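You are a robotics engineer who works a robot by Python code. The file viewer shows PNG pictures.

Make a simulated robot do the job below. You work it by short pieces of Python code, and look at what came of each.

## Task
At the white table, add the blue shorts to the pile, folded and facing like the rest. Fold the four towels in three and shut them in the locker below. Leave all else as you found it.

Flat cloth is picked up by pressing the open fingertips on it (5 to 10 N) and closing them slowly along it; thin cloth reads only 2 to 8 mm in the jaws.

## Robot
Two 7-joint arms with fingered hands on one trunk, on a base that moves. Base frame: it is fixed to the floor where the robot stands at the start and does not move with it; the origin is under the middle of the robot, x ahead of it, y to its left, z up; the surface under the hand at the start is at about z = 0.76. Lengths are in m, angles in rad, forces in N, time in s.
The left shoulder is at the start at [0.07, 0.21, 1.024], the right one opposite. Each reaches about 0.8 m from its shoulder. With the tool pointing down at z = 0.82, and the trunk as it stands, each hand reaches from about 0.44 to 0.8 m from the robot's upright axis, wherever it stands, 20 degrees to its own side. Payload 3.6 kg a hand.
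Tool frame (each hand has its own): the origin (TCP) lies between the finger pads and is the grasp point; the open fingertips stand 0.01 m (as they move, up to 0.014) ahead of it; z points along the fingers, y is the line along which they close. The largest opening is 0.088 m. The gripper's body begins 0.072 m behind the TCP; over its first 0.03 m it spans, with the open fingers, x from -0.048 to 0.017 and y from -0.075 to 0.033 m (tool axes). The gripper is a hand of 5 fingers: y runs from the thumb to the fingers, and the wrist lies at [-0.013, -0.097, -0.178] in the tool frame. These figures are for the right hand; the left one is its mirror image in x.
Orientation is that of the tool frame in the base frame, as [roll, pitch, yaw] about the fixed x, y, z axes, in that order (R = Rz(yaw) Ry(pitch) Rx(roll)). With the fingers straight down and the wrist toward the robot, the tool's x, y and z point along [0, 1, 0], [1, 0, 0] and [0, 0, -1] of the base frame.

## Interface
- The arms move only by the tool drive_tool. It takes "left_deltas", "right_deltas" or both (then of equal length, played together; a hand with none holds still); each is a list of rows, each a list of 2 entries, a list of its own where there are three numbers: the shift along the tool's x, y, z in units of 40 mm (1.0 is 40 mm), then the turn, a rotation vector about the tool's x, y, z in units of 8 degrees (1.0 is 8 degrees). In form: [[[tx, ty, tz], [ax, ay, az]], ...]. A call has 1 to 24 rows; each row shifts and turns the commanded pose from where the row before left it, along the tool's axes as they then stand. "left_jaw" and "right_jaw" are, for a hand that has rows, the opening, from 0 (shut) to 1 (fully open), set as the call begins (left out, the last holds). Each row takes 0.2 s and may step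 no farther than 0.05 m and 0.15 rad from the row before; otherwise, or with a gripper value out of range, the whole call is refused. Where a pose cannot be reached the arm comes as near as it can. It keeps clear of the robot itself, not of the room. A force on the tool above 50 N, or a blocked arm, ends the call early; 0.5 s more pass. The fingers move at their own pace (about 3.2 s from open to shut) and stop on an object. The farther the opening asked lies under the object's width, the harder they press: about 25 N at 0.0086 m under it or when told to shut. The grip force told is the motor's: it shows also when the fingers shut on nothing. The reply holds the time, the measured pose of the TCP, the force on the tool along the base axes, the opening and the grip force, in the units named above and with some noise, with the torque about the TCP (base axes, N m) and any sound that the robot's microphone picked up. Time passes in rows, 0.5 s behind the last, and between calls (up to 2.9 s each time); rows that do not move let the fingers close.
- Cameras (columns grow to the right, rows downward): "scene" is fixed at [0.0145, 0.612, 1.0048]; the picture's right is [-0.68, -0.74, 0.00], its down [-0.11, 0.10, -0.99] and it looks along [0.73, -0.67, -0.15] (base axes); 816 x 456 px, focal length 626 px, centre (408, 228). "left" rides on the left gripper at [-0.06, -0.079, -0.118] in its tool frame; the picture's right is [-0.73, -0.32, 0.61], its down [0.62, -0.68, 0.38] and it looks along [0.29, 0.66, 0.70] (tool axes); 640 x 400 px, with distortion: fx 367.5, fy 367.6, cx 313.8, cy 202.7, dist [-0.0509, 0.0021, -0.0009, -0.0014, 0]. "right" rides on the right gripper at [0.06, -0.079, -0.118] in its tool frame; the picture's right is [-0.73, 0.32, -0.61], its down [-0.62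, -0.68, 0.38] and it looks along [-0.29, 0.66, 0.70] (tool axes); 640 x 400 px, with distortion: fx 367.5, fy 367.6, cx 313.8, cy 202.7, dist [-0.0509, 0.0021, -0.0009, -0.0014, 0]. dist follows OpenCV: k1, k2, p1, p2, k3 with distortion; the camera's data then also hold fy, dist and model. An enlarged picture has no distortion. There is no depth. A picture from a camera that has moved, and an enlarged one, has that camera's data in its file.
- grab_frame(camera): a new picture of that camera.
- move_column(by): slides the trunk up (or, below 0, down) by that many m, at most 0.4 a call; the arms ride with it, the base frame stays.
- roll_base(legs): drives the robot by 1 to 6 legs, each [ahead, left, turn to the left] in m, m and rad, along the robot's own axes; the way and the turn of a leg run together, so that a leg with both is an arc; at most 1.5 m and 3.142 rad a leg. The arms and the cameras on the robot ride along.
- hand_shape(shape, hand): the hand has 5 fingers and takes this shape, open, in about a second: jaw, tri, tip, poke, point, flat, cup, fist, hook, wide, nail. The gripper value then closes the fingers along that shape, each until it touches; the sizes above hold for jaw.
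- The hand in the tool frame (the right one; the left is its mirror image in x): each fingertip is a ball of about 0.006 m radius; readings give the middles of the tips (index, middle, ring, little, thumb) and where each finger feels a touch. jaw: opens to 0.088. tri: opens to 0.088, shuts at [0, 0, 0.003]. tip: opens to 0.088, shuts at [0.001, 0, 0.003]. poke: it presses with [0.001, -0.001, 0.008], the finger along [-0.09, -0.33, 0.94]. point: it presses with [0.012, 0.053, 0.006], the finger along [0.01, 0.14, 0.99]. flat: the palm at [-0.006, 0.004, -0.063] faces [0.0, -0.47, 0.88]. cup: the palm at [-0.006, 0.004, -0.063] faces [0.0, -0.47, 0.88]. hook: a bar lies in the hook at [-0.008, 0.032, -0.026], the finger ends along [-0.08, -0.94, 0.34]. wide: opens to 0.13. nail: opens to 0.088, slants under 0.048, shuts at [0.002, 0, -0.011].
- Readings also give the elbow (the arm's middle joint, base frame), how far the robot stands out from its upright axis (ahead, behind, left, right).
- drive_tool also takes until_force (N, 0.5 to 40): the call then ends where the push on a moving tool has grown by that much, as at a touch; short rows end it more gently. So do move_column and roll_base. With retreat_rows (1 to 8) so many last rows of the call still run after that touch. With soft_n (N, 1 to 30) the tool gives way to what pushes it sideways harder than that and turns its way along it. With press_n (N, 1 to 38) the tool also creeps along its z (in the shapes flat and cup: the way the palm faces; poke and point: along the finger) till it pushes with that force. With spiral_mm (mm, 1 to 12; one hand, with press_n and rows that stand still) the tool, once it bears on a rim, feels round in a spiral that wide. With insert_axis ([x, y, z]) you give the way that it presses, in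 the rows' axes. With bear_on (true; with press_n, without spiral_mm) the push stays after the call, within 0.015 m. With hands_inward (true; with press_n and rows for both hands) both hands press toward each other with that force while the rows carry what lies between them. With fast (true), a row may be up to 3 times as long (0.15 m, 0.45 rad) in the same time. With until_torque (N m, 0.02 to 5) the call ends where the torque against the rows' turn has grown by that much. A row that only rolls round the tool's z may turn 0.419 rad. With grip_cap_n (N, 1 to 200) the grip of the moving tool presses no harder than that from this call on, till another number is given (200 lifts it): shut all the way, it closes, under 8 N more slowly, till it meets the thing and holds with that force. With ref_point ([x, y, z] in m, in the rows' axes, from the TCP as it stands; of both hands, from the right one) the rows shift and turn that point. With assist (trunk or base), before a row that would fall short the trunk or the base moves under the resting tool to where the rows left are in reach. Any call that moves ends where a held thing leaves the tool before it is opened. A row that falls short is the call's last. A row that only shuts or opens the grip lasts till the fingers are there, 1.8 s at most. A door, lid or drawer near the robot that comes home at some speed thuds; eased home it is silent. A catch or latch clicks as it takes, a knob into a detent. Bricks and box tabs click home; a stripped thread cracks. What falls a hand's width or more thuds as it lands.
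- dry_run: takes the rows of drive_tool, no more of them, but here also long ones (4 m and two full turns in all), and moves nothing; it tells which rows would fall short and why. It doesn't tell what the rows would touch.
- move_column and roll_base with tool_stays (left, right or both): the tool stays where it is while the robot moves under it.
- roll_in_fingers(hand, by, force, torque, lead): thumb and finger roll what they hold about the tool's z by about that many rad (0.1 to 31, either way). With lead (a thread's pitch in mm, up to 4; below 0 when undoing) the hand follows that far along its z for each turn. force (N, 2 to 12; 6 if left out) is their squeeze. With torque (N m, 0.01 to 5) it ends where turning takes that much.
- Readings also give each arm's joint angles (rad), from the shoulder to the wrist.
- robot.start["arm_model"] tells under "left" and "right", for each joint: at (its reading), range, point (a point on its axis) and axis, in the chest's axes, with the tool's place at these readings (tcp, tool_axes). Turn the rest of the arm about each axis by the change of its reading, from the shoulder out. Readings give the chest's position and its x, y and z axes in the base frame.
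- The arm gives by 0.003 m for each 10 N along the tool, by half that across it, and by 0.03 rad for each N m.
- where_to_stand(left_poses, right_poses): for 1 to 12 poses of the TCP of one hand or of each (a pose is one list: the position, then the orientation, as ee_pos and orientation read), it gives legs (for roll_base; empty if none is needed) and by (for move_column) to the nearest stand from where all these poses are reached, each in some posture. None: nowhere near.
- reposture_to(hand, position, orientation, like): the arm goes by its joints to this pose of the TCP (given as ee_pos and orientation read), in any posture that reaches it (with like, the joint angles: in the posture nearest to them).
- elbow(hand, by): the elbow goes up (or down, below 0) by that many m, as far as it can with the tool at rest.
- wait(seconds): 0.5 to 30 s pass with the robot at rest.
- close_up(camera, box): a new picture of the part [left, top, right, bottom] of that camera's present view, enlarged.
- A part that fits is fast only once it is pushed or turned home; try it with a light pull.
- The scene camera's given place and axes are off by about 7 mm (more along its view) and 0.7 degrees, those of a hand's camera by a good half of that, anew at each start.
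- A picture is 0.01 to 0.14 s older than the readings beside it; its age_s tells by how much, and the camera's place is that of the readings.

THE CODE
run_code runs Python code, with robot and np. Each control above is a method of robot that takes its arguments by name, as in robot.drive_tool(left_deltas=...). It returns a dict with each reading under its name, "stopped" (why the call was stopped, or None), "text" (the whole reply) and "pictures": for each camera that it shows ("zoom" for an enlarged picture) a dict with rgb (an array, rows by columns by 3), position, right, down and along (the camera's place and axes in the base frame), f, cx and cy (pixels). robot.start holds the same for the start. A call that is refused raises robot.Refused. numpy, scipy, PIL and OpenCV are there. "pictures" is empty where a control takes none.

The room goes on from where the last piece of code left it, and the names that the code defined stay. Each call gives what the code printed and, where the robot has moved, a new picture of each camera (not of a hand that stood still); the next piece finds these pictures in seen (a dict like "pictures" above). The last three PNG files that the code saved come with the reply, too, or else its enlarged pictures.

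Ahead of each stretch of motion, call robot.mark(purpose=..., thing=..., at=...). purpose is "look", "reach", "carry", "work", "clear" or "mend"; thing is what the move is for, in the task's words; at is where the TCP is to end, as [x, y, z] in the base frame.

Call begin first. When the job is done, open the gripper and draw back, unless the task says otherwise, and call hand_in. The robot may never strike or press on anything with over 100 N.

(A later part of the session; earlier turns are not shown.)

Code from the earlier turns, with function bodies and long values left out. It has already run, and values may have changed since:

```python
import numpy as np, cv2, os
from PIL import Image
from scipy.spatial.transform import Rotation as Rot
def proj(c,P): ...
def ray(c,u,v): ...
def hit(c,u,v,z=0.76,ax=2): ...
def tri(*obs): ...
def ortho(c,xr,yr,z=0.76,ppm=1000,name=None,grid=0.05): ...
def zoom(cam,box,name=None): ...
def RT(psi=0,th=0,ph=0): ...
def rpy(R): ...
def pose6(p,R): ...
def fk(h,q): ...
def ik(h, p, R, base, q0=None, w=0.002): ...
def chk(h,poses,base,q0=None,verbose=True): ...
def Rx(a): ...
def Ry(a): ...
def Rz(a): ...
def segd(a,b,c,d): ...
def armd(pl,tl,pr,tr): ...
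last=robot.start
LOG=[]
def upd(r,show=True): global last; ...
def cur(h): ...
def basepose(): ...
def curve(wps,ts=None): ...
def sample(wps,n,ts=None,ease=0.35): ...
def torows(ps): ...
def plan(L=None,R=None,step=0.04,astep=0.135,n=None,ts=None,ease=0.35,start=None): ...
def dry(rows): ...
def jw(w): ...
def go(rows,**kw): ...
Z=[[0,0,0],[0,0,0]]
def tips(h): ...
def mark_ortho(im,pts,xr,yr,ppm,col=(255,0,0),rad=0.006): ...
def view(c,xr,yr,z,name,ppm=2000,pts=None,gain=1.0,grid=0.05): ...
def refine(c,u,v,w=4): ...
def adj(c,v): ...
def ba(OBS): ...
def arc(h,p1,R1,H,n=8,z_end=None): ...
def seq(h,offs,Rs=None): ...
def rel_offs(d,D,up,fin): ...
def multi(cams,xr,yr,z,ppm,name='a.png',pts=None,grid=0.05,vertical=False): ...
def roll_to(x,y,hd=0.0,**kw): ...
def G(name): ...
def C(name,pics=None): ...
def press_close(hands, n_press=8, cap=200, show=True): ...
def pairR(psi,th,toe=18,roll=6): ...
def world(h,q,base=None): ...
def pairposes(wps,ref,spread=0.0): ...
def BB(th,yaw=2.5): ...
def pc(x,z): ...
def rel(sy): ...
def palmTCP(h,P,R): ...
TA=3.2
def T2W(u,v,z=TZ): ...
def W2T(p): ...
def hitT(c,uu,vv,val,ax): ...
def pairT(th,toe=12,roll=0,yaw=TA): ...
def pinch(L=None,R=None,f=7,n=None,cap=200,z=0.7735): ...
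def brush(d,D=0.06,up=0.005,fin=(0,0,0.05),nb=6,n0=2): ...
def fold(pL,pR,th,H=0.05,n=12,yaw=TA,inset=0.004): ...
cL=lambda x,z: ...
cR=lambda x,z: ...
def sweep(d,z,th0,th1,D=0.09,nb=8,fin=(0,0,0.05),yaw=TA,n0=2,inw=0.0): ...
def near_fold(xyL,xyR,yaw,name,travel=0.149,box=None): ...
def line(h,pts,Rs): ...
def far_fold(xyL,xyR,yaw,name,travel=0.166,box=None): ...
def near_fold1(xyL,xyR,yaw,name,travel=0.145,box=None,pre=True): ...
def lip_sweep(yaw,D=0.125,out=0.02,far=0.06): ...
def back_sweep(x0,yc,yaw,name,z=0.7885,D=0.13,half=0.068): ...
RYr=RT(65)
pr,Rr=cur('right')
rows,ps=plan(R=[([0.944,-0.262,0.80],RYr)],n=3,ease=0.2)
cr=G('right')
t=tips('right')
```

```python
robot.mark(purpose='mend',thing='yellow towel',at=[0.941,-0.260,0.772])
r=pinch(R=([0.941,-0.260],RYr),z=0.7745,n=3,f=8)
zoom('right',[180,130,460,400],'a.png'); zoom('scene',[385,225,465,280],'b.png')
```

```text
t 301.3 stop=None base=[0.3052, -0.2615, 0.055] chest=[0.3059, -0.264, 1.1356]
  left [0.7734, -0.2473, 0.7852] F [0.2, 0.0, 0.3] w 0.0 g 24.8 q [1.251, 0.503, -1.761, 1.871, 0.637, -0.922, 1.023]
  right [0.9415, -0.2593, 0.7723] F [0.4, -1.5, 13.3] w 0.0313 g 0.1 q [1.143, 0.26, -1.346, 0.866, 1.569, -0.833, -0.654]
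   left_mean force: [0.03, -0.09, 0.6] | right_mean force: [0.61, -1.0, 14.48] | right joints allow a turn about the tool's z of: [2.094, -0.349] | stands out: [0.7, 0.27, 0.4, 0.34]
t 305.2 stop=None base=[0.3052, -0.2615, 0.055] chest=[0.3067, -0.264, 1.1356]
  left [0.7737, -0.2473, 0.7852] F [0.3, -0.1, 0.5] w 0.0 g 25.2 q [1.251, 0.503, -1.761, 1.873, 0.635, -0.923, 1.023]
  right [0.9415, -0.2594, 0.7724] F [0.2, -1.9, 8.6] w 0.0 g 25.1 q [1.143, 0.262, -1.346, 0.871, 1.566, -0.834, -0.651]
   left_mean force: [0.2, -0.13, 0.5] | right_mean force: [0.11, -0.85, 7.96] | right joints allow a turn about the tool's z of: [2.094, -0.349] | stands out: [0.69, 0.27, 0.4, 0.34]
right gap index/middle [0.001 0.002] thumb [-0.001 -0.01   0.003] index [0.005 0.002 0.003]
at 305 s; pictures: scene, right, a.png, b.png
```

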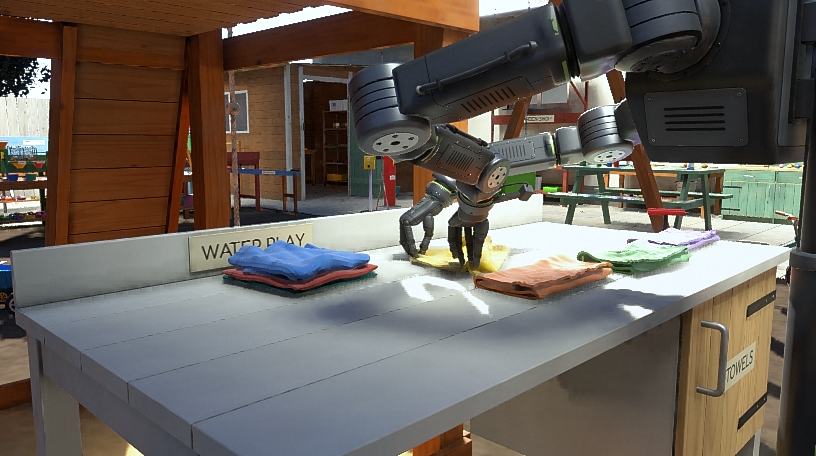

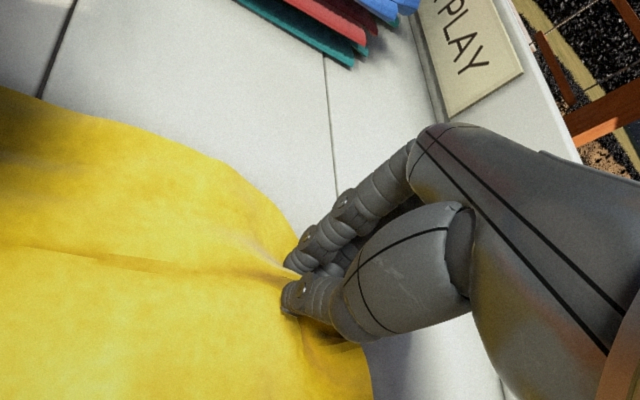

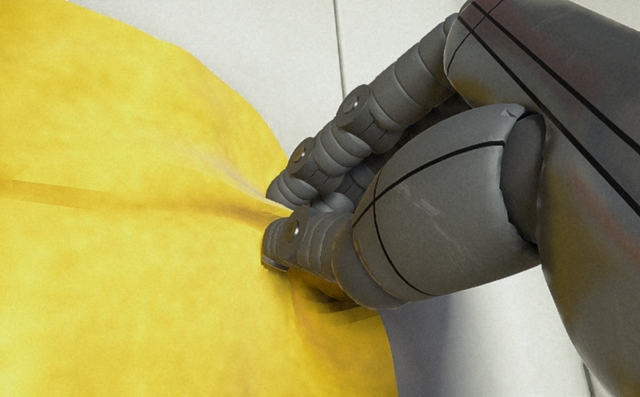

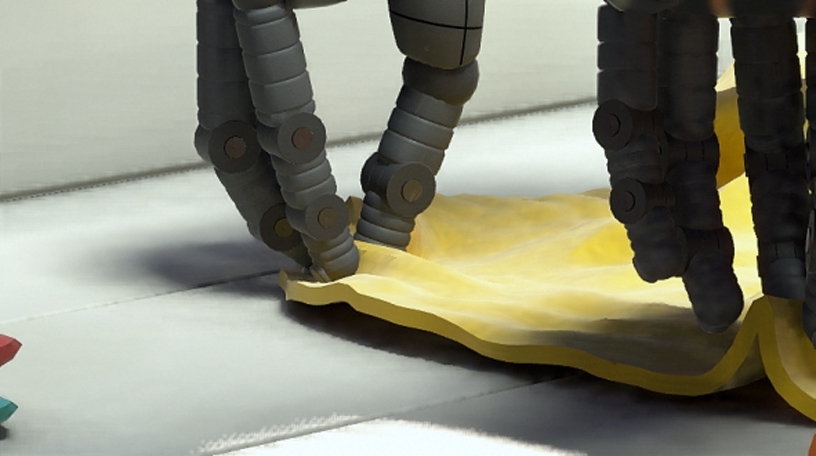

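```python
print(last['trunk travel left (down, up)'])
pl,Rl=cur('left'); pr,Rr=cur('right'); print(pl,pr,np.linalg.norm(pl-pr))
qr=np.array(last['right_joint angles']); ql=np.array(last['left_joint angles'])
b=basepose()
def pairY(c,ang,psiL,psiR,th,half=0.086):
    # ang: heading of the line from left hand to right hand
    u=Rz(ang)@np.array([1,0,0.]); c=np.array(c,float); T=Rz(TA)@Ry(-th)@Rz(-TA)
    return (c-u*half,T@RT(psiL)),(c+u*half,T@RT(psiR))
for cz in (1.28,1.33):
    dz=cz-b[3]
    wp=[pairY([0.858,-0.253,0.78+dz],-4,-35,65,0),pairY([0.86,-0.26,1.06],-20,-38,55,4),pairY([0.86,-0.26,1.15],-52,-48,28,10),pairY([0.84,-0.25,1.19],-87,-58,-2,16)]
    print(cz); chk('left',[w[0] for w in wp],(b[0],b[1],b[2],cz),ql); chk('right',[w[1] for w in wp],(b[0],b[1],b[2],cz),qr)
for bx in (0.05,0.12):
  for cz in (1.15,1.25):
    base=(bx,0.0,0.056,cz); print(base)
    wp=[pairY([0.78,0.035,1.12],-87,-58,-2,16),pairY([0.65,0.028,0.98],-87,-58,-2,12),pairY([0.47,0.018,0.82],-87,-58,-2,5),pairY([0.65,0.028,0.79],-87,-65,-8,0)]
    chk('left',[w[0] for w in wp],base,ql); chk('right',[w[1] for w in wp],base,qr)
```

```text
[-0.671, 0.269]
[ 0.774 -0.247  0.785] [ 0.942 -0.259  0.772] 0.16872193099890714
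1.28
left [ 0.772 -0.247  0.924] err 0.000 0.0 q [ 1.24  0.51 -1.77  1.87  0.62 -0.91  1.02] elb [0.62 0.09 1.18] wr [ 0.7  -0.18  1.1 ]
left [ 0.779 -0.231  1.06 ] err 0.000 0.0 q [ 1.5   0.62 -1.65  2.07  0.9  -1.03  0.89] elb [0.62 0.12 1.26] wr [ 0.7  -0.16  1.23]
left [ 0.807 -0.192  1.15 ] err 0.000 0.0 q [ 1.64  0.75 -1.54  2.03  1.21 -0.98  0.47] elb [0.6  0.15 1.3 ] wr [ 0.72 -0.11  1.32]
left [ 0.835 -0.164  1.19 ] err 0.000 0.0 q [ 1.67  0.8  -1.47  1.91  1.42 -0.94  0.05] elb [0.58 0.16 1.31] wr [ 0.75 -0.08  1.35]
right [ 0.944 -0.259  0.924] err 0.000 0.0 q [ 1.15  0.24 -1.34  0.84  1.58 -0.85 -0.67] elb [ 0.67 -0.5   1.16] wr [ 0.91 -0.35  1.1 ]
right [ 0.941 -0.289  1.06 ] err 0.000 0.0 q [ 1.33  0.49 -1.32  1.32  1.37 -0.96 -0.14] elb [ 0.67 -0.58  1.22] wr [ 0.88 -0.38  1.23]
right [ 0.913 -0.328  1.15 ] err 0.000 0.0 q [ 1.37  0.67 -1.22  1.75  0.94 -1.2   0.62] elb [ 0.65 -0.62  1.24] wr [ 0.8  -0.39  1.31]
right [ 0.845 -0.336  1.19 ] err 0.000 0.0 q [ 1.96  0.68 -1.83  2.12  0.89 -1.37  1.65] elb [ 0.63 -0.63  1.37] wr [ 0.7  -0.35  1.33]
1.33
left [ 0.772 -0.247  0.974] err 0.000 0.0 q [ 1.24  0.51 -1.77  1.87  0.62 -0.91  1.02] elb [0.62 0.09 1.23] wr [ 0.7  -0.18  1.15]
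left [ 0.779 -0.231  1.06 ] err 0.000 0.0 q [ 1.41  0.61 -1.71  2.02  0.76 -0.97  0.93] elb [0.62 0.12 1.28] wr [ 0.7  -0.16  1.23]
left [ 0.807 -0.192  1.15 ] err 0.000 0.0 q [ 1.59  0.75 -1.64  2.03  1.08 -0.88  0.53] elb [0.6  0.15 1.33] wr [ 0.72 -0.11  1.32]
left [ 0.835 -0.164  1.19 ] err 0.000 0.0 q [ 1.64  0.81 -1.59  1.94  1.31 -0.82  0.1 ] elb [0.58 0.16 1.35] wr [ 0.75 -0.08  1.35]
right [ 0.944 -0.259  0.974] err 0.000 0.0 q [ 1.15  0.24 -1.34  0.84  1.58 -0.85 -0.67] elb [ 0.67 -0.5   1.21] wr [ 0.91 -0.35  1.15]
right [ 0.941 -0.289  1.06 ] err 0.000 0.0 q [ 1.24  0.47 -1.34  1.27  1.33 -0.87 -0.18] elb [ 0.66 -0.57  1.25] wr [ 0.88 -0.38  1.23]
right [ 0.913 -0.328  1.15 ] err 0.000 0.0 q [ 1.24  0.66 -1.2   1.76  0.83 -1.14  0.62] elb [ 0.64 -0.62  1.26] wr [ 0.8  -0.39  1.31]
right [ 0.845 -0.336  1.19 ] err 0.000 0.0 q [ 1.84  0.68 -1.86  2.13  0.74 -1.37  1.71] elb [ 0.64 -0.63  1.39] wr [ 0.7  -0.35  1.33]
(0.05, 0.0, 0.056, 1.15)
left [0.775 0.121 1.12 ] err 0.000 0.1 q [ 1.67  0.12 -1.    0.46  1.49 -1.2  -0.88] elb [0.41 0.24 1.2 ] wr [0.69 0.21 1.28]
left [0.645 0.114 0.98 ] err 0.000 0.0 q [ 1.22  0.61 -1.07  1.58  1.29 -1.09 -0.28] elb [0.35 0.38 1.07] wr [0.57 0.2  1.15]
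left [0.465 0.104 0.82 ] err 0.000 0.0 q [ 0.74  0.87 -1.16  2.12  0.88 -0.93  0.08] elb [0.25 0.44 1.  ] wr [0.41 0.19 0.99]
left [0.645 0.114 0.79 ] err 0.000 0.0 q [ 0.94  0.39 -0.99  1.09  1.37 -1.05 -0.78] elb [0.35 0.32 0.99] wr [0.62 0.21 0.97]
right [ 0.785 -0.051  1.12 ] err 0.000 0.0 q [ 1.62  0.28 -1.25  1.06  0.77 -1.25  0.87] elb [ 0.43 -0.25  1.18] wr [ 0.64 -0.06  1.26]
right [ 0.655 -0.058  0.98 ] err 0.000 0.0 q [ 1.48  0.59 -1.51  1.8   0.67 -1.37  1.38] elb [ 0.41 -0.34  1.13] wr [ 0.52 -0.07  1.13]
right [ 0.475 -0.068  0.82 ] err 0.000 0.0 q [ 1.66  0.47 -2.3   2.25  0.48 -1.37  2.23] elb [ 0.42 -0.31  1.16] wr [ 0.36 -0.08  0.99]
right [ 0.655 -0.058  0.79 ] err 0.000 0.0 q [ 1.56  0.32 -2.17  1.44  0.85 -0.94  1.76] elb [ 0.43 -0.27  1.13] wr [ 0.56 -0.06  0.97]
(0.05, 0.0, 0.056, 1.25)
left [0.775 0.121 1.12 ] err 0.000 0.0 q [ 1.46  0.23 -1.07  0.69  1.49 -1.04 -0.82] elb [0.41 0.28 1.23] wr [0.69 0.21 1.28]
left [0.645 0.114 0.98 ] err 0.000 0.0 q [ 1.06  0.6  -1.14  1.51  1.21 -0.9  -0.35] elb [0.34 0.38 1.13] wr [0.57 0.2  1.15]
left [0.465 0.104 0.82 ] err 0.000 0.0 q [ 0.56  0.77 -1.19  1.89  0.76 -0.74 -0.04] elb [0.23 0.42 1.06] wr [0.41 0.19 0.99]
left [0.645 0.114 0.79 ] err 0.000 0.0 q [ 0.85  0.2  -0.88  0.68  1.35 -0.94 -1.12] elb [0.35 0.26 1.06] wr [0.62 0.21 0.97]
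right [ 0.785 -0.051  1.12 ] err 0.000 0.0 q [ 1.38  0.3  -1.16  1.15  0.55 -1.19  0.93] elb [ 0.43 -0.26  1.2 ] wr [ 0.64 -0.06  1.26]
right [ 0.655 -0.058  0.98 ] err 0.000 0.0 q [ 1.05  0.53 -1.26  1.73  0.34 -1.34  1.26] elb [ 0.38 -0.33  1.12] wr [ 0.52 -0.07  1.13]
right [ 0.475 -0.068  0.82 ] err 0.000 0.1 q [ 0.3   0.55 -1.06  2.   -0.15 -1.37  1.25] elb [ 0.23 -0.34  0.99] wr [ 0.36 -0.08  0.99]
right [ 0.655 -0.058  0.79 ] err 0.000 0.0 q [ 0.67  0.22 -0.96  1.15  0.1  -1.09  1.06] elb [ 0.33 -0.24  1.02] wr [ 0.56 -0.06  0.97]
(0.12, 0.0, 0.056, 1.15)
left [0.775 0.121 1.12 ] err 0.000 0.0 q [ 1.59  0.47 -1.14  1.19  1.51 -1.18 -0.46] elb [0.45 0.34 1.17] wr [0.69 0.21 1.28]
left [0.645 0.114 0.98 ] err 0.000 0.0 q [ 1.27  0.8  -1.21  1.91  1.27 -1.02 -0.04] elb [0.39 0.43 1.09] wr [0.57 0.2  1.15]
left [0.465 0.104 0.82 ] err 0.000 0.0 q [ 0.76  0.99 -1.33  2.36  0.67 -0.91  0.32] elb [0.3  0.46 1.02] wr [0.41 0.19 0.99]
left [0.645 0.114 0.79 ] err 0.000 0.0 q [ 0.9   0.62 -1.15  1.5   1.34 -0.94 -0.51] elb [0.38 0.38 1.  ] wr [0.62 0.21 0.97]
right [ 0.785 -0.051  1.12 ] err 0.000 0.0 q [ 1.7   0.46 -1.39  1.49  0.85 -1.37  1.13] elb [ 0.49 -0.3   1.19] wr [ 0.64 -0.06  1.26]
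right [ 0.655 -0.058  0.98 ] err 0.000 0.0 q [ 1.77  0.63 -1.85  2.09  0.76 -1.37  1.72] elb [ 0.47 -0.35  1.2 ] wr [ 0.52 -0.07  1.13]
right [ 0.475 -0.068  0.82 ] err 0.004 2.2 q [ 1.85  0.17 -2.53  2.42  0.55 -1.37  2.66] elb [ 0.5  -0.22  1.21] wr [ 0.37 -0.08  0.99]
right [ 0.655 -0.058  0.79 ] err 0.000 0.0 q [ 1.8   0.19 -2.52  1.75  0.82 -0.88  2.24] elb [ 0.5  -0.23  1.2 ] wr [ 0.56 -0.06  0.97]
(0.12, 0.0, 0.056, 1.25)
left [0.775 0.121 1.12 ] err 0.000 0.0 q [ 1.44  0.53 -1.24  1.29  1.47 -0.98 -0.45] elb [0.44 0.36 1.22] wr [0.69 0.21 1.28]
left [0.645 0.114 0.98 ] err 0.000 0.0 q [ 1.1   0.79 -1.31  1.85  1.1  -0.83 -0.07] elb [0.38 0.42 1.15] wr [0.57 0.2  1.15]
left [0.465 0.104 0.82 ] err 0.000 0.0 q [ 0.54  0.9  -1.34  2.1   0.5  -0.71  0.24] elb [0.28 0.44 1.07] wr [0.41 0.19 0.99]
left [0.645 0.114 0.79 ] err 0.000 0.0 q [ 0.73  0.48 -1.08  1.22  1.32 -0.84 -0.77] elb [0.37 0.34 1.05] wr [0.62 0.21 0.97]
right [ 0.785 -0.051  1.12 ] err 0.000 0.0 q [ 1.35  0.46 -1.22  1.56  0.55 -1.37  1.12] elb [ 0.49 -0.3   1.2 ] wr [ 0.64 -0.06  1.26]
right [ 0.655 -0.058  0.98 ] err 0.000 0.0 q [ 1.41  0.62 -1.78  2.01  0.45 -1.37  1.71] elb [ 0.47 -0.35  1.2 ] wr [ 0.52 -0.07  1.13]
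right [ 0.475 -0.068  0.82 ] err 0.000 0.1 q [-0.07  0.47 -0.86  2.16 -0.39 -1.37  1.07] elb [ 0.21 -0.32  0.97] wr [ 0.36 -0.08  0.99]
right [ 0.655 -0.058  0.79 ] err 0.000 0.0 q [ 0.37  0.22 -0.73  1.49 -0.11 -1.23  0.95] elb [ 0.33 -0.25  0.98] wr [ 0.56 -0.06  0.97]
at 305 s; pictures: none, as the robot has not moved
```

```python
robot.mark(purpose='carry',thing='yellow towel',at=[0.845,-0.336,1.18])
r=upd(robot.move_column(by=0.145))
print('gaps',[(np.linalg.norm(np.array(r[h+'_fingertips'])[:2]-np.array(r[h+'_fingertips'])[4],axis=1)-0.012).round(4) for h in ('left','right')])
zoom('scene',[340,110,620,310],'a.png')
if not r['stopped']:
    wp=[pairY([0.86,-0.26,1.04],-16,-37,58,3),pairY([0.86,-0.26,1.14],-50,-47,33,10),pairY([0.85,-0.25,1.18],-87,-58,6,16)]
    rows,ps=plan(L=[w[0] for w in wp],R=[w[1] for w in wp],step=0.035,astep=0.12,ts=[0,0.3,0.66,1],ease=0.3)
    print([round(np.linalg.norm(a[0]-b_[0]),3) for a,b_ in zip(ps['left'],ps['right'])])
    d=dry(rows)
    if 'every row is in reach' in d['text']:
        r=go(rows); zoom('scene',[300,30,660,310],'b.png')
```

```text
t 307.7 stop=None base=[0.3052, -0.2615, 0.055] chest=[0.3088, -0.2638, 1.2806]
  left [0.7749, -0.2472, 0.929] F [0.2, 0.0, -0.3] w 0.0 g 24.8 q [1.251, 0.503, -1.763, 1.873, 0.634, -0.923, 1.026]
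  right [0.9419, -0.2595, 0.9128] F [0.0, 0.1, -0.3] w 0.0 g 24.7 q [1.136, 0.262, -1.342, 0.867, 1.564, -0.831, -0.656]
   stands out: [0.69, 0.27, 0.4, 0.34]
gaps [array([0.002, 0.003]), array([0.001, 0.002])]
[np.float64(0.168), np.float64(0.169), np.float64(0.169), np.float64(0.17), np.float64(0.172), np.float64(0.173), np.float64(0.172), np.float64(0.172), np.float64(0.172), np.float64(0.171), np.float64(0.169), np.float64(0.169), np.float64(0.17), np.float64(0.172)]
dry 13 every row is in reach
left fingertips at the last pose, as now bent (base frame): [[0.843, -0.17, 1.176], [0.852, -0.165, 1.179], [0.862, -0.15, 1.186], [0.871, -0.145, 1.199], [0.841, -0.156, 1.177]]
right fingertips at the last pose, as now bent (base frame): [[0.855, -0.331, 1.179], [0.857, -0.345, 1.178], [0.855, -0.359, 1.18], [0.854, -0.372, 1.191], [0.846, -0.338, 1.176]]
t 311.4 stop=None base=[0.3052, -0.2615, 0.055] chest=[0.3081, -0.2638, 1.281]
  left [0.845, -0.1637, 1.1803] F [0.5, -1.1, 0.7] w 0.0 g 25.4 q [1.707, 0.785, -1.545, 1.895, 1.412, -0.881, 0.054]
  right [0.8534, -0.3361, 1.1809] F [0.2, 0.5, 0.3] w 0.0 g 24.5 q [1.667, 0.761, -1.524, 2.124, 0.78, -1.421, 1.363]
   left joints allow a turn about the tool's z of: [1.571, -2.793] | right joints allow a turn about the tool's z of: [1.745, -2.618] | stands out: [0.58, 0.27, 0.47, 0.46]
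at 312 s; pictures: scene, right, left, a.png, b.png
```

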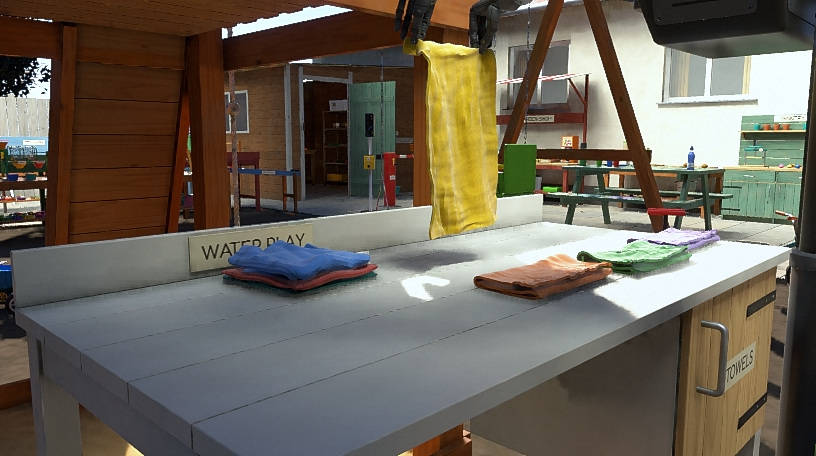

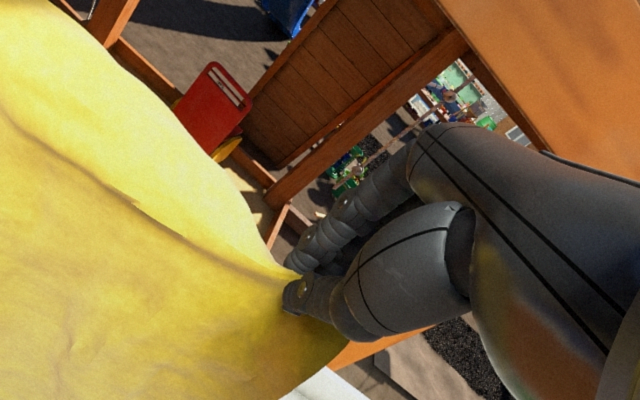

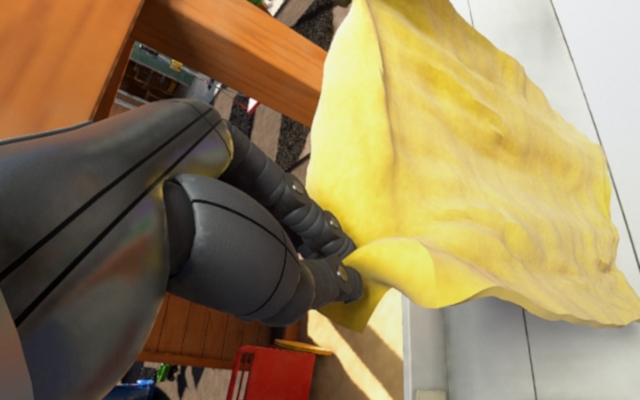

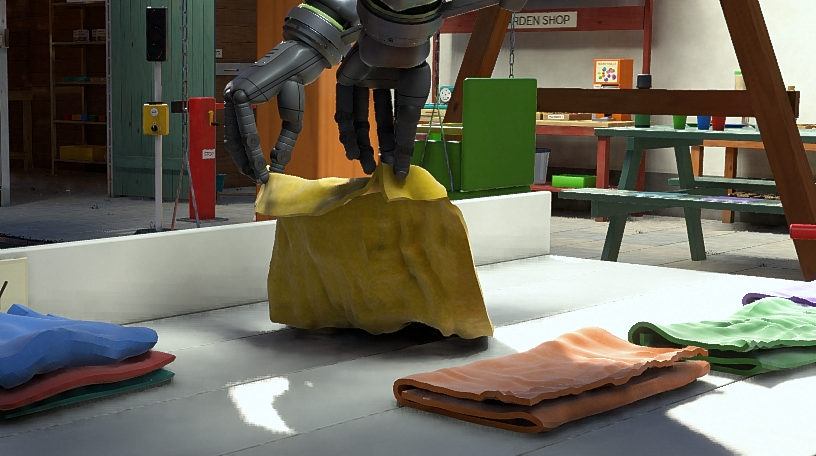

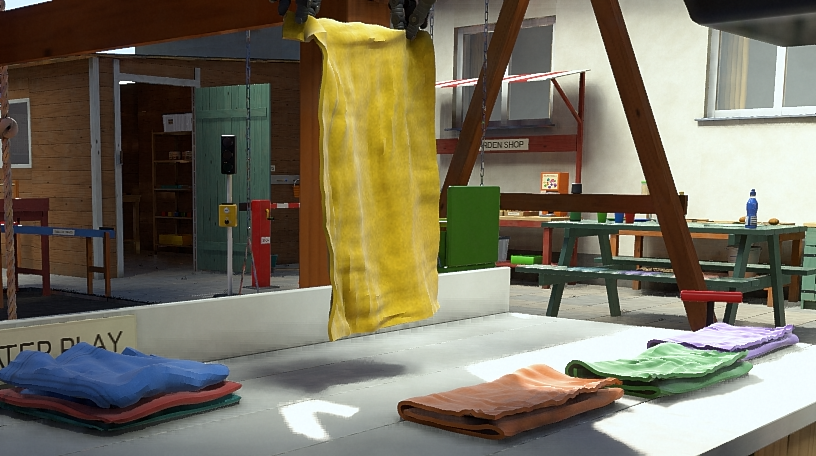

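```python
cs=G('scene'); cl=G('left'); cr=G('right')
zoom('scene',[400,190,520,258],'a.png'); zoom('scene',[380,0,520,90],'b.png'); zoom('left',[440,110,640,400],'c.png')
print(tri((cs,496,225),(cl,601,146)))
for x in (0.80,0.82,0.84): print(x,hit(cs,431,240,x,0),hit(cs,496,225,x,0))
```

```text
(array([ 0.831, -0.373,  0.831]), [np.float64(0.0008064886047594793), np.float64(0.0008064886047596005)])
0.8 [ 0.8   -0.16   0.828] [ 0.8   -0.337  0.838]
0.82 [ 0.82  -0.18   0.823] [ 0.82  -0.361  0.833]
0.84 [ 0.84  -0.2    0.819] [ 0.84  -0.386  0.829]
at 315 s; pictures: a.png, b.png, c.png
```

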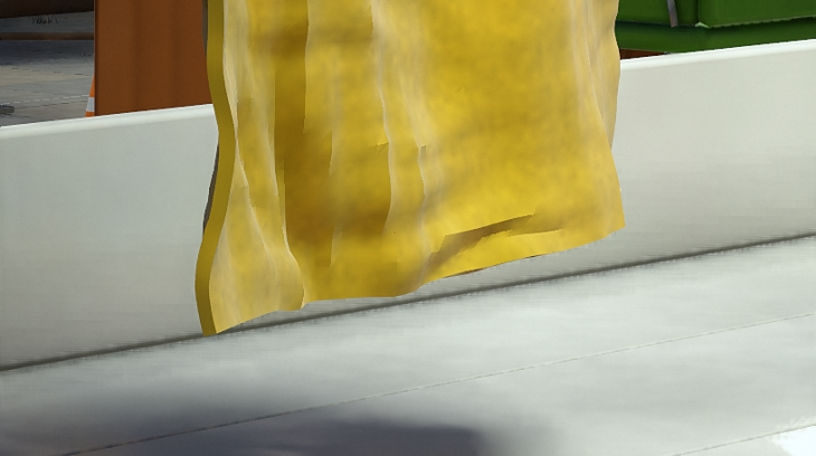

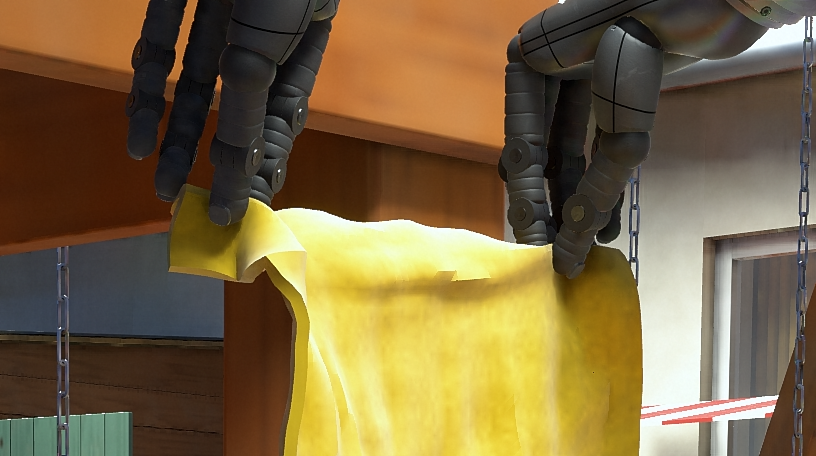

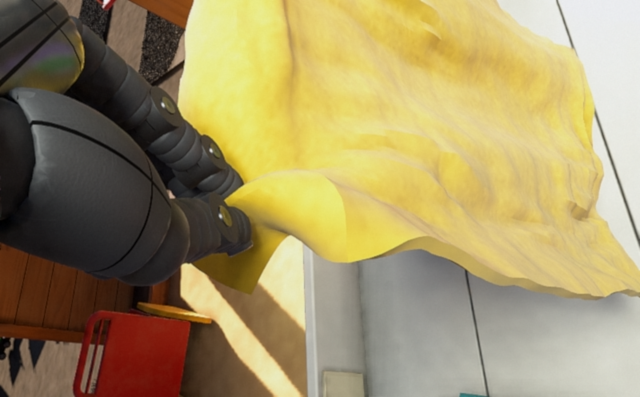

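```python
robot.mark(purpose='carry',thing='yellow towel',at=[0.47,-0.06,0.83])
r=roll_to(0.105,0.005,0.056)
def cY(x,z,y0=0.035): return [x,y0+(x-0.62)*np.tan(np.radians(TA)),z]
wp=[pairY(cY(0.73,1.165),-87,-58,6,16),pairY(cY(0.805,1.125),-87,-58,6,16)]
rows,ps=plan(L=[w[0] for w in wp],R=[w[1] for w in wp],step=0.025,ease=0.6)
d=dry(rows)
if not r['stopped'] and 'every row is in reach' in d['text']:
    r=go(rows)
    cs=G('scene'); cl=G('left'); cr=G('right')
    zoom('scene',[150,20,600,330],'a.png')
```

```text
t 318.3 stop=None base=[0.1004, 0.0018, 0.061] chest=[0.1068, 0.0006, 1.281]
  left [0.6438, 0.1022, 1.1803] F [0.5, -1.2, 0.6] w 0.0 g 25.1 q [1.709, 0.782, -1.545, 1.89, 1.419, -0.885, 0.051]
  right [0.6524, -0.0702, 1.1806] F [0.2, 0.3, 0.3] w 0.0 g 25.4 q [1.665, 0.761, -1.522, 2.122, 0.782, -1.419, 1.36]
   stands out: [0.59, 0.27, 0.47, 0.46]
dry 9 every row is in reach
left fingertips at the last pose, as now bent (base frame): [[0.798, 0.125, 1.121], [0.807, 0.13, 1.123], [0.817, 0.146, 1.131], [0.826, 0.151, 1.144], [0.795, 0.139, 1.121]]
right fingertips at the last pose, as now bent (base frame): [[0.811, -0.034, 1.123], [0.814, -0.048, 1.122], [0.811, -0.063, 1.124], [0.81, -0.076, 1.135], [0.801, -0.041, 1.12]]
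t 322.1 stop=None base=[0.1004, 0.0018, 0.061] chest=[0.1073, 0.0013, 1.2792]
  left [0.7997, 0.1318, 1.1251] F [1.1, -1.0, 0.3] w 0.0 g 25.0 q [1.541, 0.445, -1.473, 1.04, 1.728, -0.841, -0.653]
  right [0.8087, -0.0392, 1.1254] F [-0.1, 0.4, 0.6] w 0.0 g 25.0 q [1.658, 0.442, -1.731, 1.382, 0.813, -0.981, 1.204]
   left joints allow a turn about the tool's z of: [0.524, -2.443] | right joints allow a turn about the tool's z of: [1.396, -1.571] | stands out: [0.74, 0.27, 0.38, 0.39]
at 322 s; pictures: scene, right, left, a.png
```

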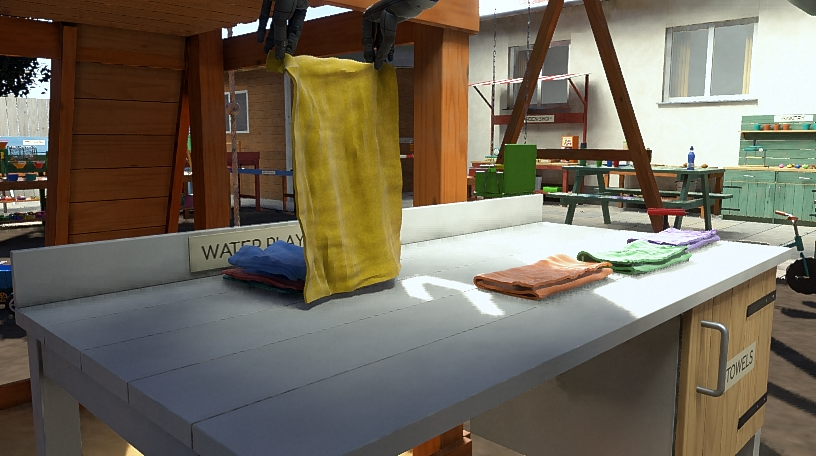

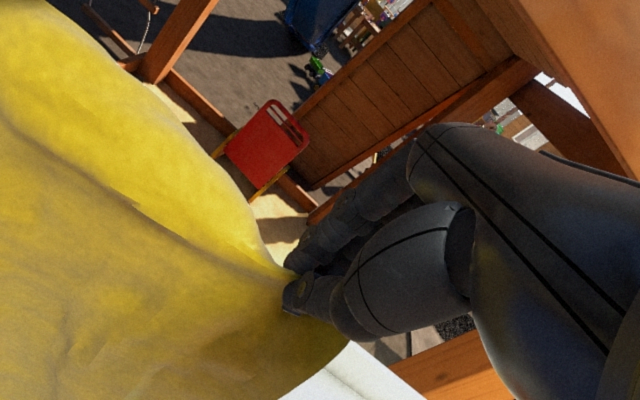

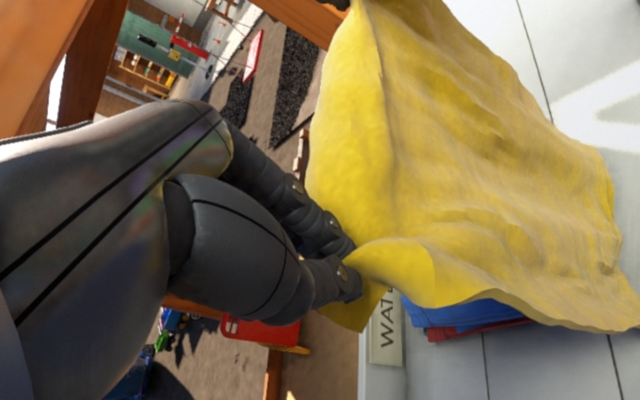

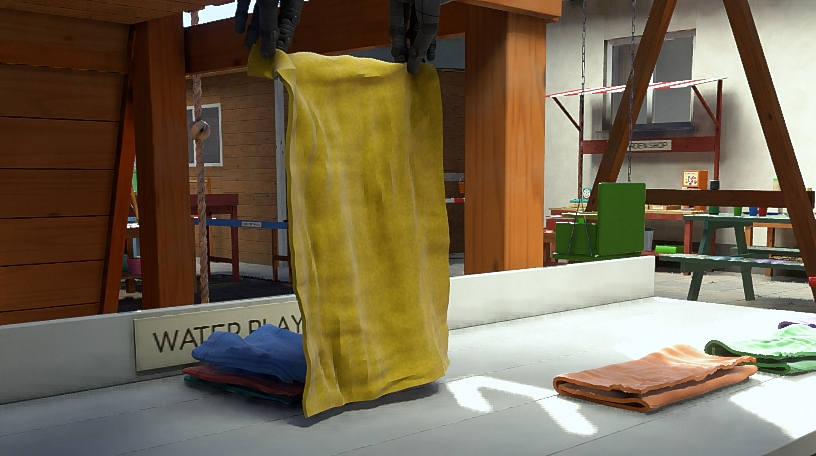

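```python
wp=[pairY(cY(0.76,1.10),-87,-58,6,15),pairY(cY(0.70,1.06),-87,-58,6,14),pairY(cY(0.63,0.995),-87,-58,7,13)]
rows,ps=plan(L=[w[0] for w in wp],R=[w[1] for w in wp],step=0.03,ease=0.15)
d=dry(rows)
if 'every row is in reach' in d['text']:
    r=go(rows)
    cs=G('scene'); cl=G('left'); cr=G('right')
    zoom('scene',[230,100,590,340],'a.png')
```

```text
dry 8 every row is in reach
left fingertips at the last pose, as now bent (base frame): [[0.624, 0.114, 0.991], [0.633, 0.119, 0.993], [0.643, 0.135, 1.0], [0.653, 0.14, 1.012], [0.621, 0.128, 0.991]]
right fingertips at the last pose, as now bent (base frame): [[0.637, -0.046, 0.992], [0.64, -0.06, 0.992], [0.637, -0.074, 0.994], [0.637, -0.087, 1.005], [0.627, -0.053, 0.99]]
t 327.4 stop=None base=[0.1004, 0.0018, 0.061] chest=[0.1062, 0.0013, 1.2808]
  left [0.6258, 0.1212, 0.995] F [0.6, -1.1, 0.8] w 0.0 g 25.2 q [1.358, 0.822, -1.684, 1.871, 1.073, -0.609, 0.106]
  right [0.635, -0.0512, 0.9952] F [0.1, 0.7, 0.5] w 0.0 g 25.3 q [1.422, 0.661, -1.854, 2.039, 0.368, -1.255, 1.655]
   left joints allow a turn about the tool's z of: [2.793, -1.047] | right joints allow a turn about the tool's z of: [1.571, -1.047] | stands out: [0.57, 0.27, 0.48, 0.44]
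at 327 s; pictures: scene, right, left, a.png
```

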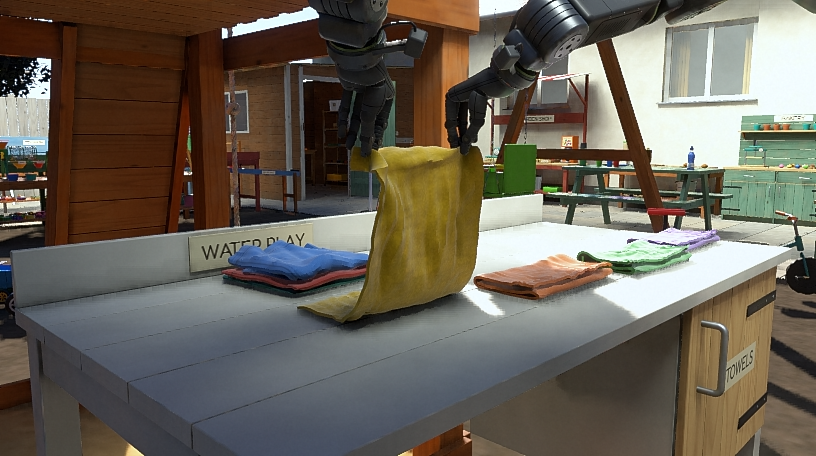

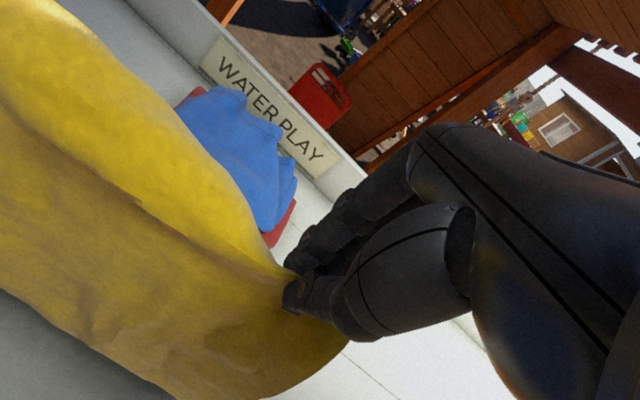

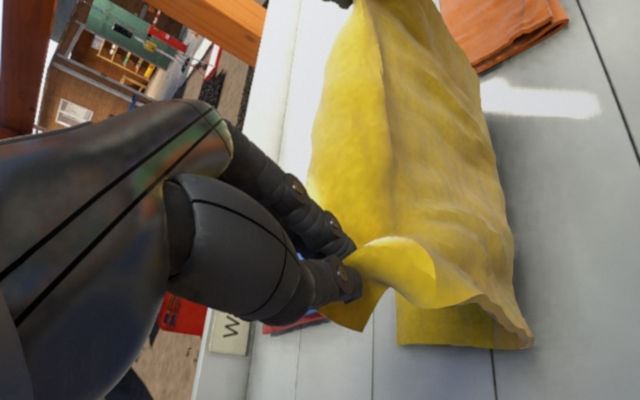

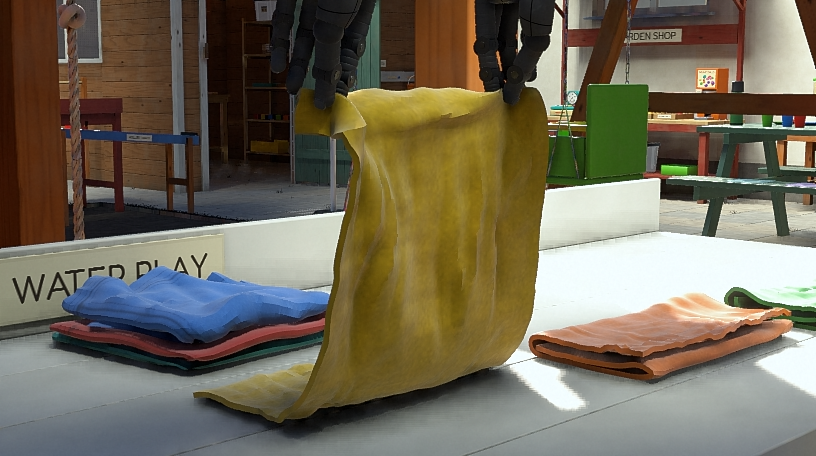

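```python
print(hit(cl,397,345,0.765),hit(cs,297,306,0.765))
wp=[pairY(cY(0.555,0.925),-87,-60,7,12),pairY(cY(0.495,0.862),-87,-62,7,11)]
rows,ps=plan(L=[w[0] for w in wp],R=[w[1] for w in wp],step=0.03,ease=0.3)
d=dry(rows)
if 'every row is in reach' in d['text']:
    r=go(rows); print(r['left_elbow'],r['right_elbow'])
    cs=G('scene'); cl=G('left'); cr=G('right')
    zoom('scene',[270,170,590,370],'a.png')
    multi([cl,cr,cs],(0.42,0.86),(-0.16,0.22),0.765,1400,'b.png')
```

```text
[0.776 0.132 0.765] [0.784 0.127 0.765]
dry 8 every row is in reach
left fingertips at the last pose, as now bent (base frame): [[0.488, 0.108, 0.857], [0.498, 0.112, 0.859], [0.51, 0.127, 0.866], [0.52, 0.131, 0.878], [0.486, 0.122, 0.858]]
right fingertips at the last pose, as now bent (base frame): [[0.501, -0.053, 0.859], [0.503, -0.067, 0.859], [0.501, -0.081, 0.861], [0.502, -0.094, 0.872], [0.491, -0.06, 0.857]]
t 329.8 stop=None base=[0.1004, 0.0018, 0.061] chest=[0.1055, 0.0015, 1.2803]
  left [0.4905, 0.1143, 0.8618] F [0.7, -0.9, 0.5] w 0.0 g 25.1 q [0.901, 0.904, -1.681, 2.049, 0.435, -0.567, 0.372]
  right [0.4992, -0.0585, 0.8617] F [0.8, 1.1, 1.2] w 0.0 g 24.8 q [1.489, 0.269, -2.559, 2.128, 0.138, -1.421, 2.456]
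   left joints allow a turn about the tool's z of: [0.524, -1.222] | right joints allow a turn about the tool's z of: [0.0, -1.571] | stands out: [0.44, 0.27, 0.5, 0.34]
[0.309, 0.448, 1.146] [0.486, -0.252, 1.232]
at 330 s; pictures: scene, right, left, a.png, b.png
```

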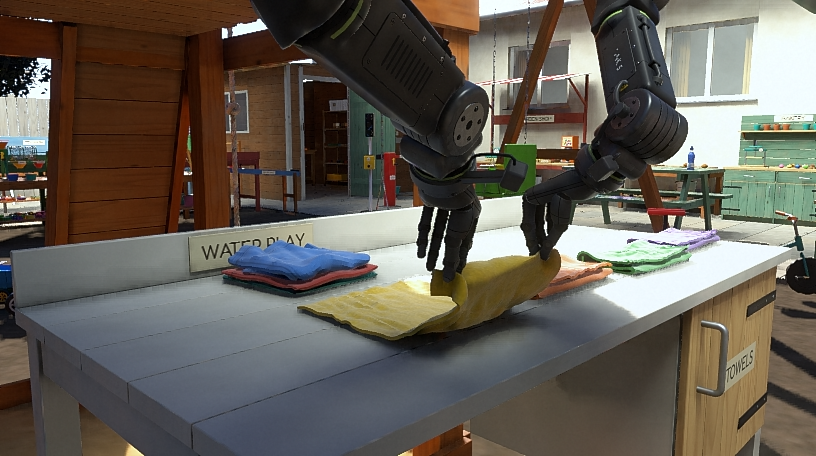

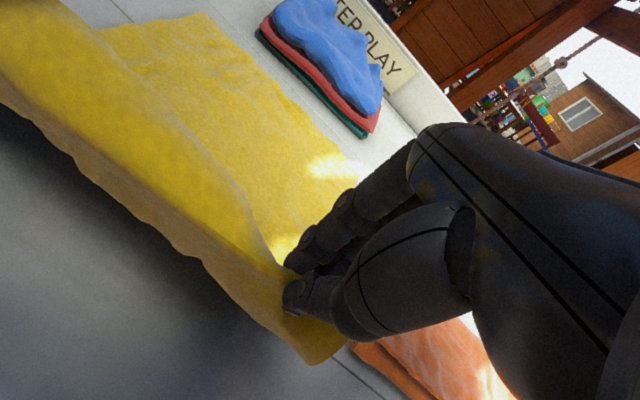

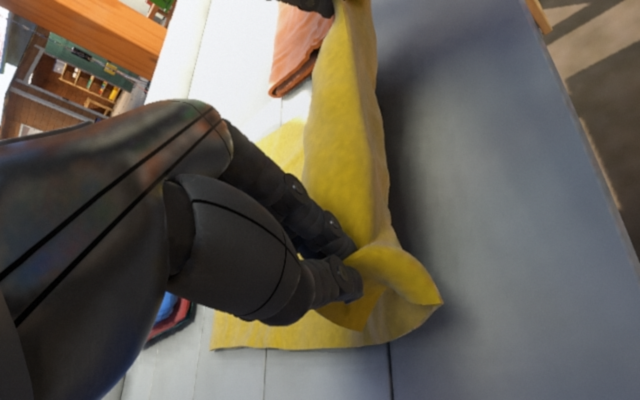

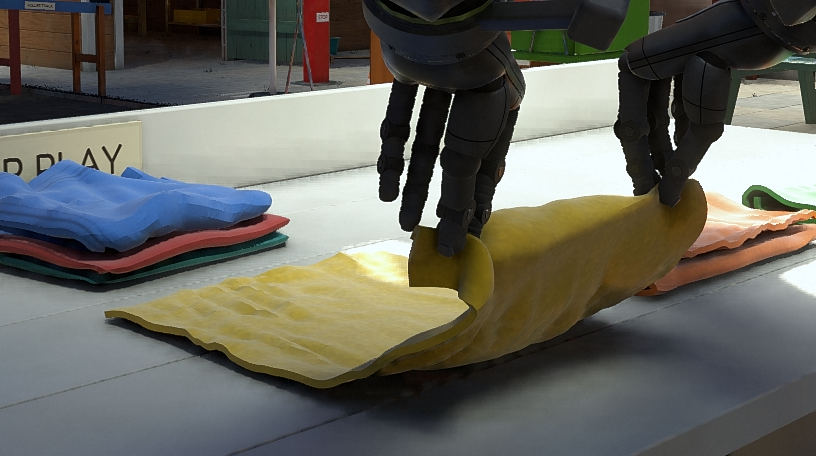

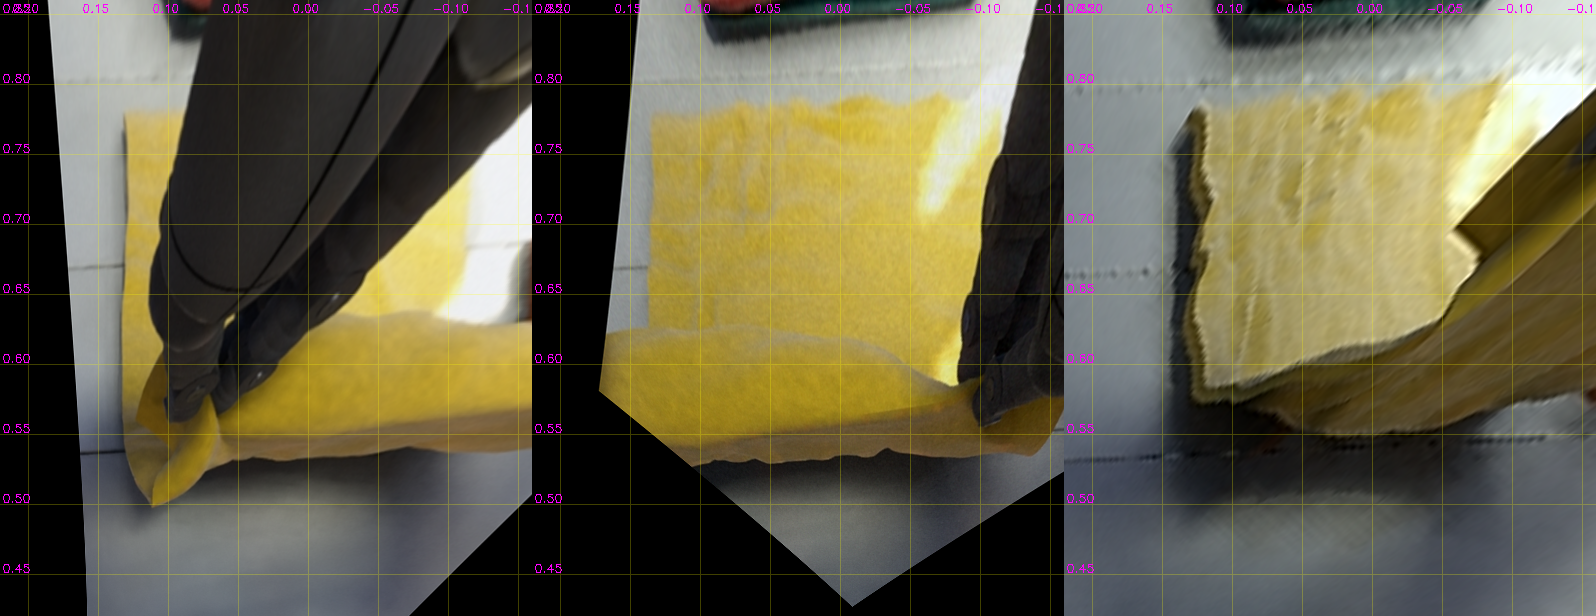

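```python
wp=[pairY([0.533,0.018,0.857],-87,-65,4,8),pairY([0.575,0.011,0.846],-87,-68,0,5),pairY([0.606,0.007,0.820],-86.5,-70,-4,2),pairY([0.622,0.006,0.788],-86.5,-72,-8,0)]
rows,ps=plan(L=[w[0] for w in wp],R=[w[1] for w in wp],step=0.022,ease=0.3)
d=dry(rows)
if 'every row is in reach' in d['text']:
    robot.mark(purpose='work',thing='yellow towel',at=list(map(float,wp[-1][1][0])))
    r=go(rows); print(r['left_elbow'],r['right_elbow'])
    cs=G('scene'); cl=G('left'); cr=G('right')
    zoom('scene',[280,220,520,360],'a.png')
    multi([cl,cr],(0.46,0.82),(-0.16,0.20),0.772,1800,'b.png')
```

```text
dry 9 every row is in reach
left fingertips at the last pose, as now bent (base frame): [[0.612, 0.086, 0.784], [0.623, 0.089, 0.784], [0.638, 0.101, 0.788], [0.651, 0.103, 0.798], [0.613, 0.1, 0.785]]
right fingertips at the last pose, as now bent (base frame): [[0.631, -0.075, 0.787], [0.629, -0.089, 0.786], [0.624, -0.102, 0.788], [0.623, -0.115, 0.799], [0.619, -0.08, 0.786]]
t 332.2 stop=None base=[0.1004, 0.0018, 0.061] chest=[0.1063, 0.0011, 1.2812]
  left [0.6173, 0.0916, 0.7878] F [-0.2, -0.4, 1.1] w 0.0 g 24.9 q [1.047, 0.429, -1.77, 1.11, 1.923, -0.501, -0.991]
  right [0.628, -0.0805, 0.79] F [0.7, 0.4, 0.4] w 0.0 g 24.9 q [1.196, 0.415, -2.115, 1.492, 0.389, -1.018, 2.004]
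   left joints allow a turn about the tool's z of: [0.698, -0.175] | right joints allow a turn about the tool's z of: [1.745, -2.269] | stands out: [0.58, 0.27, 0.38, 0.39]
[0.401, 0.332, 1.131] [0.456, -0.289, 1.161]
at 333 s; pictures: scene, right, left, a.png, b.png
```

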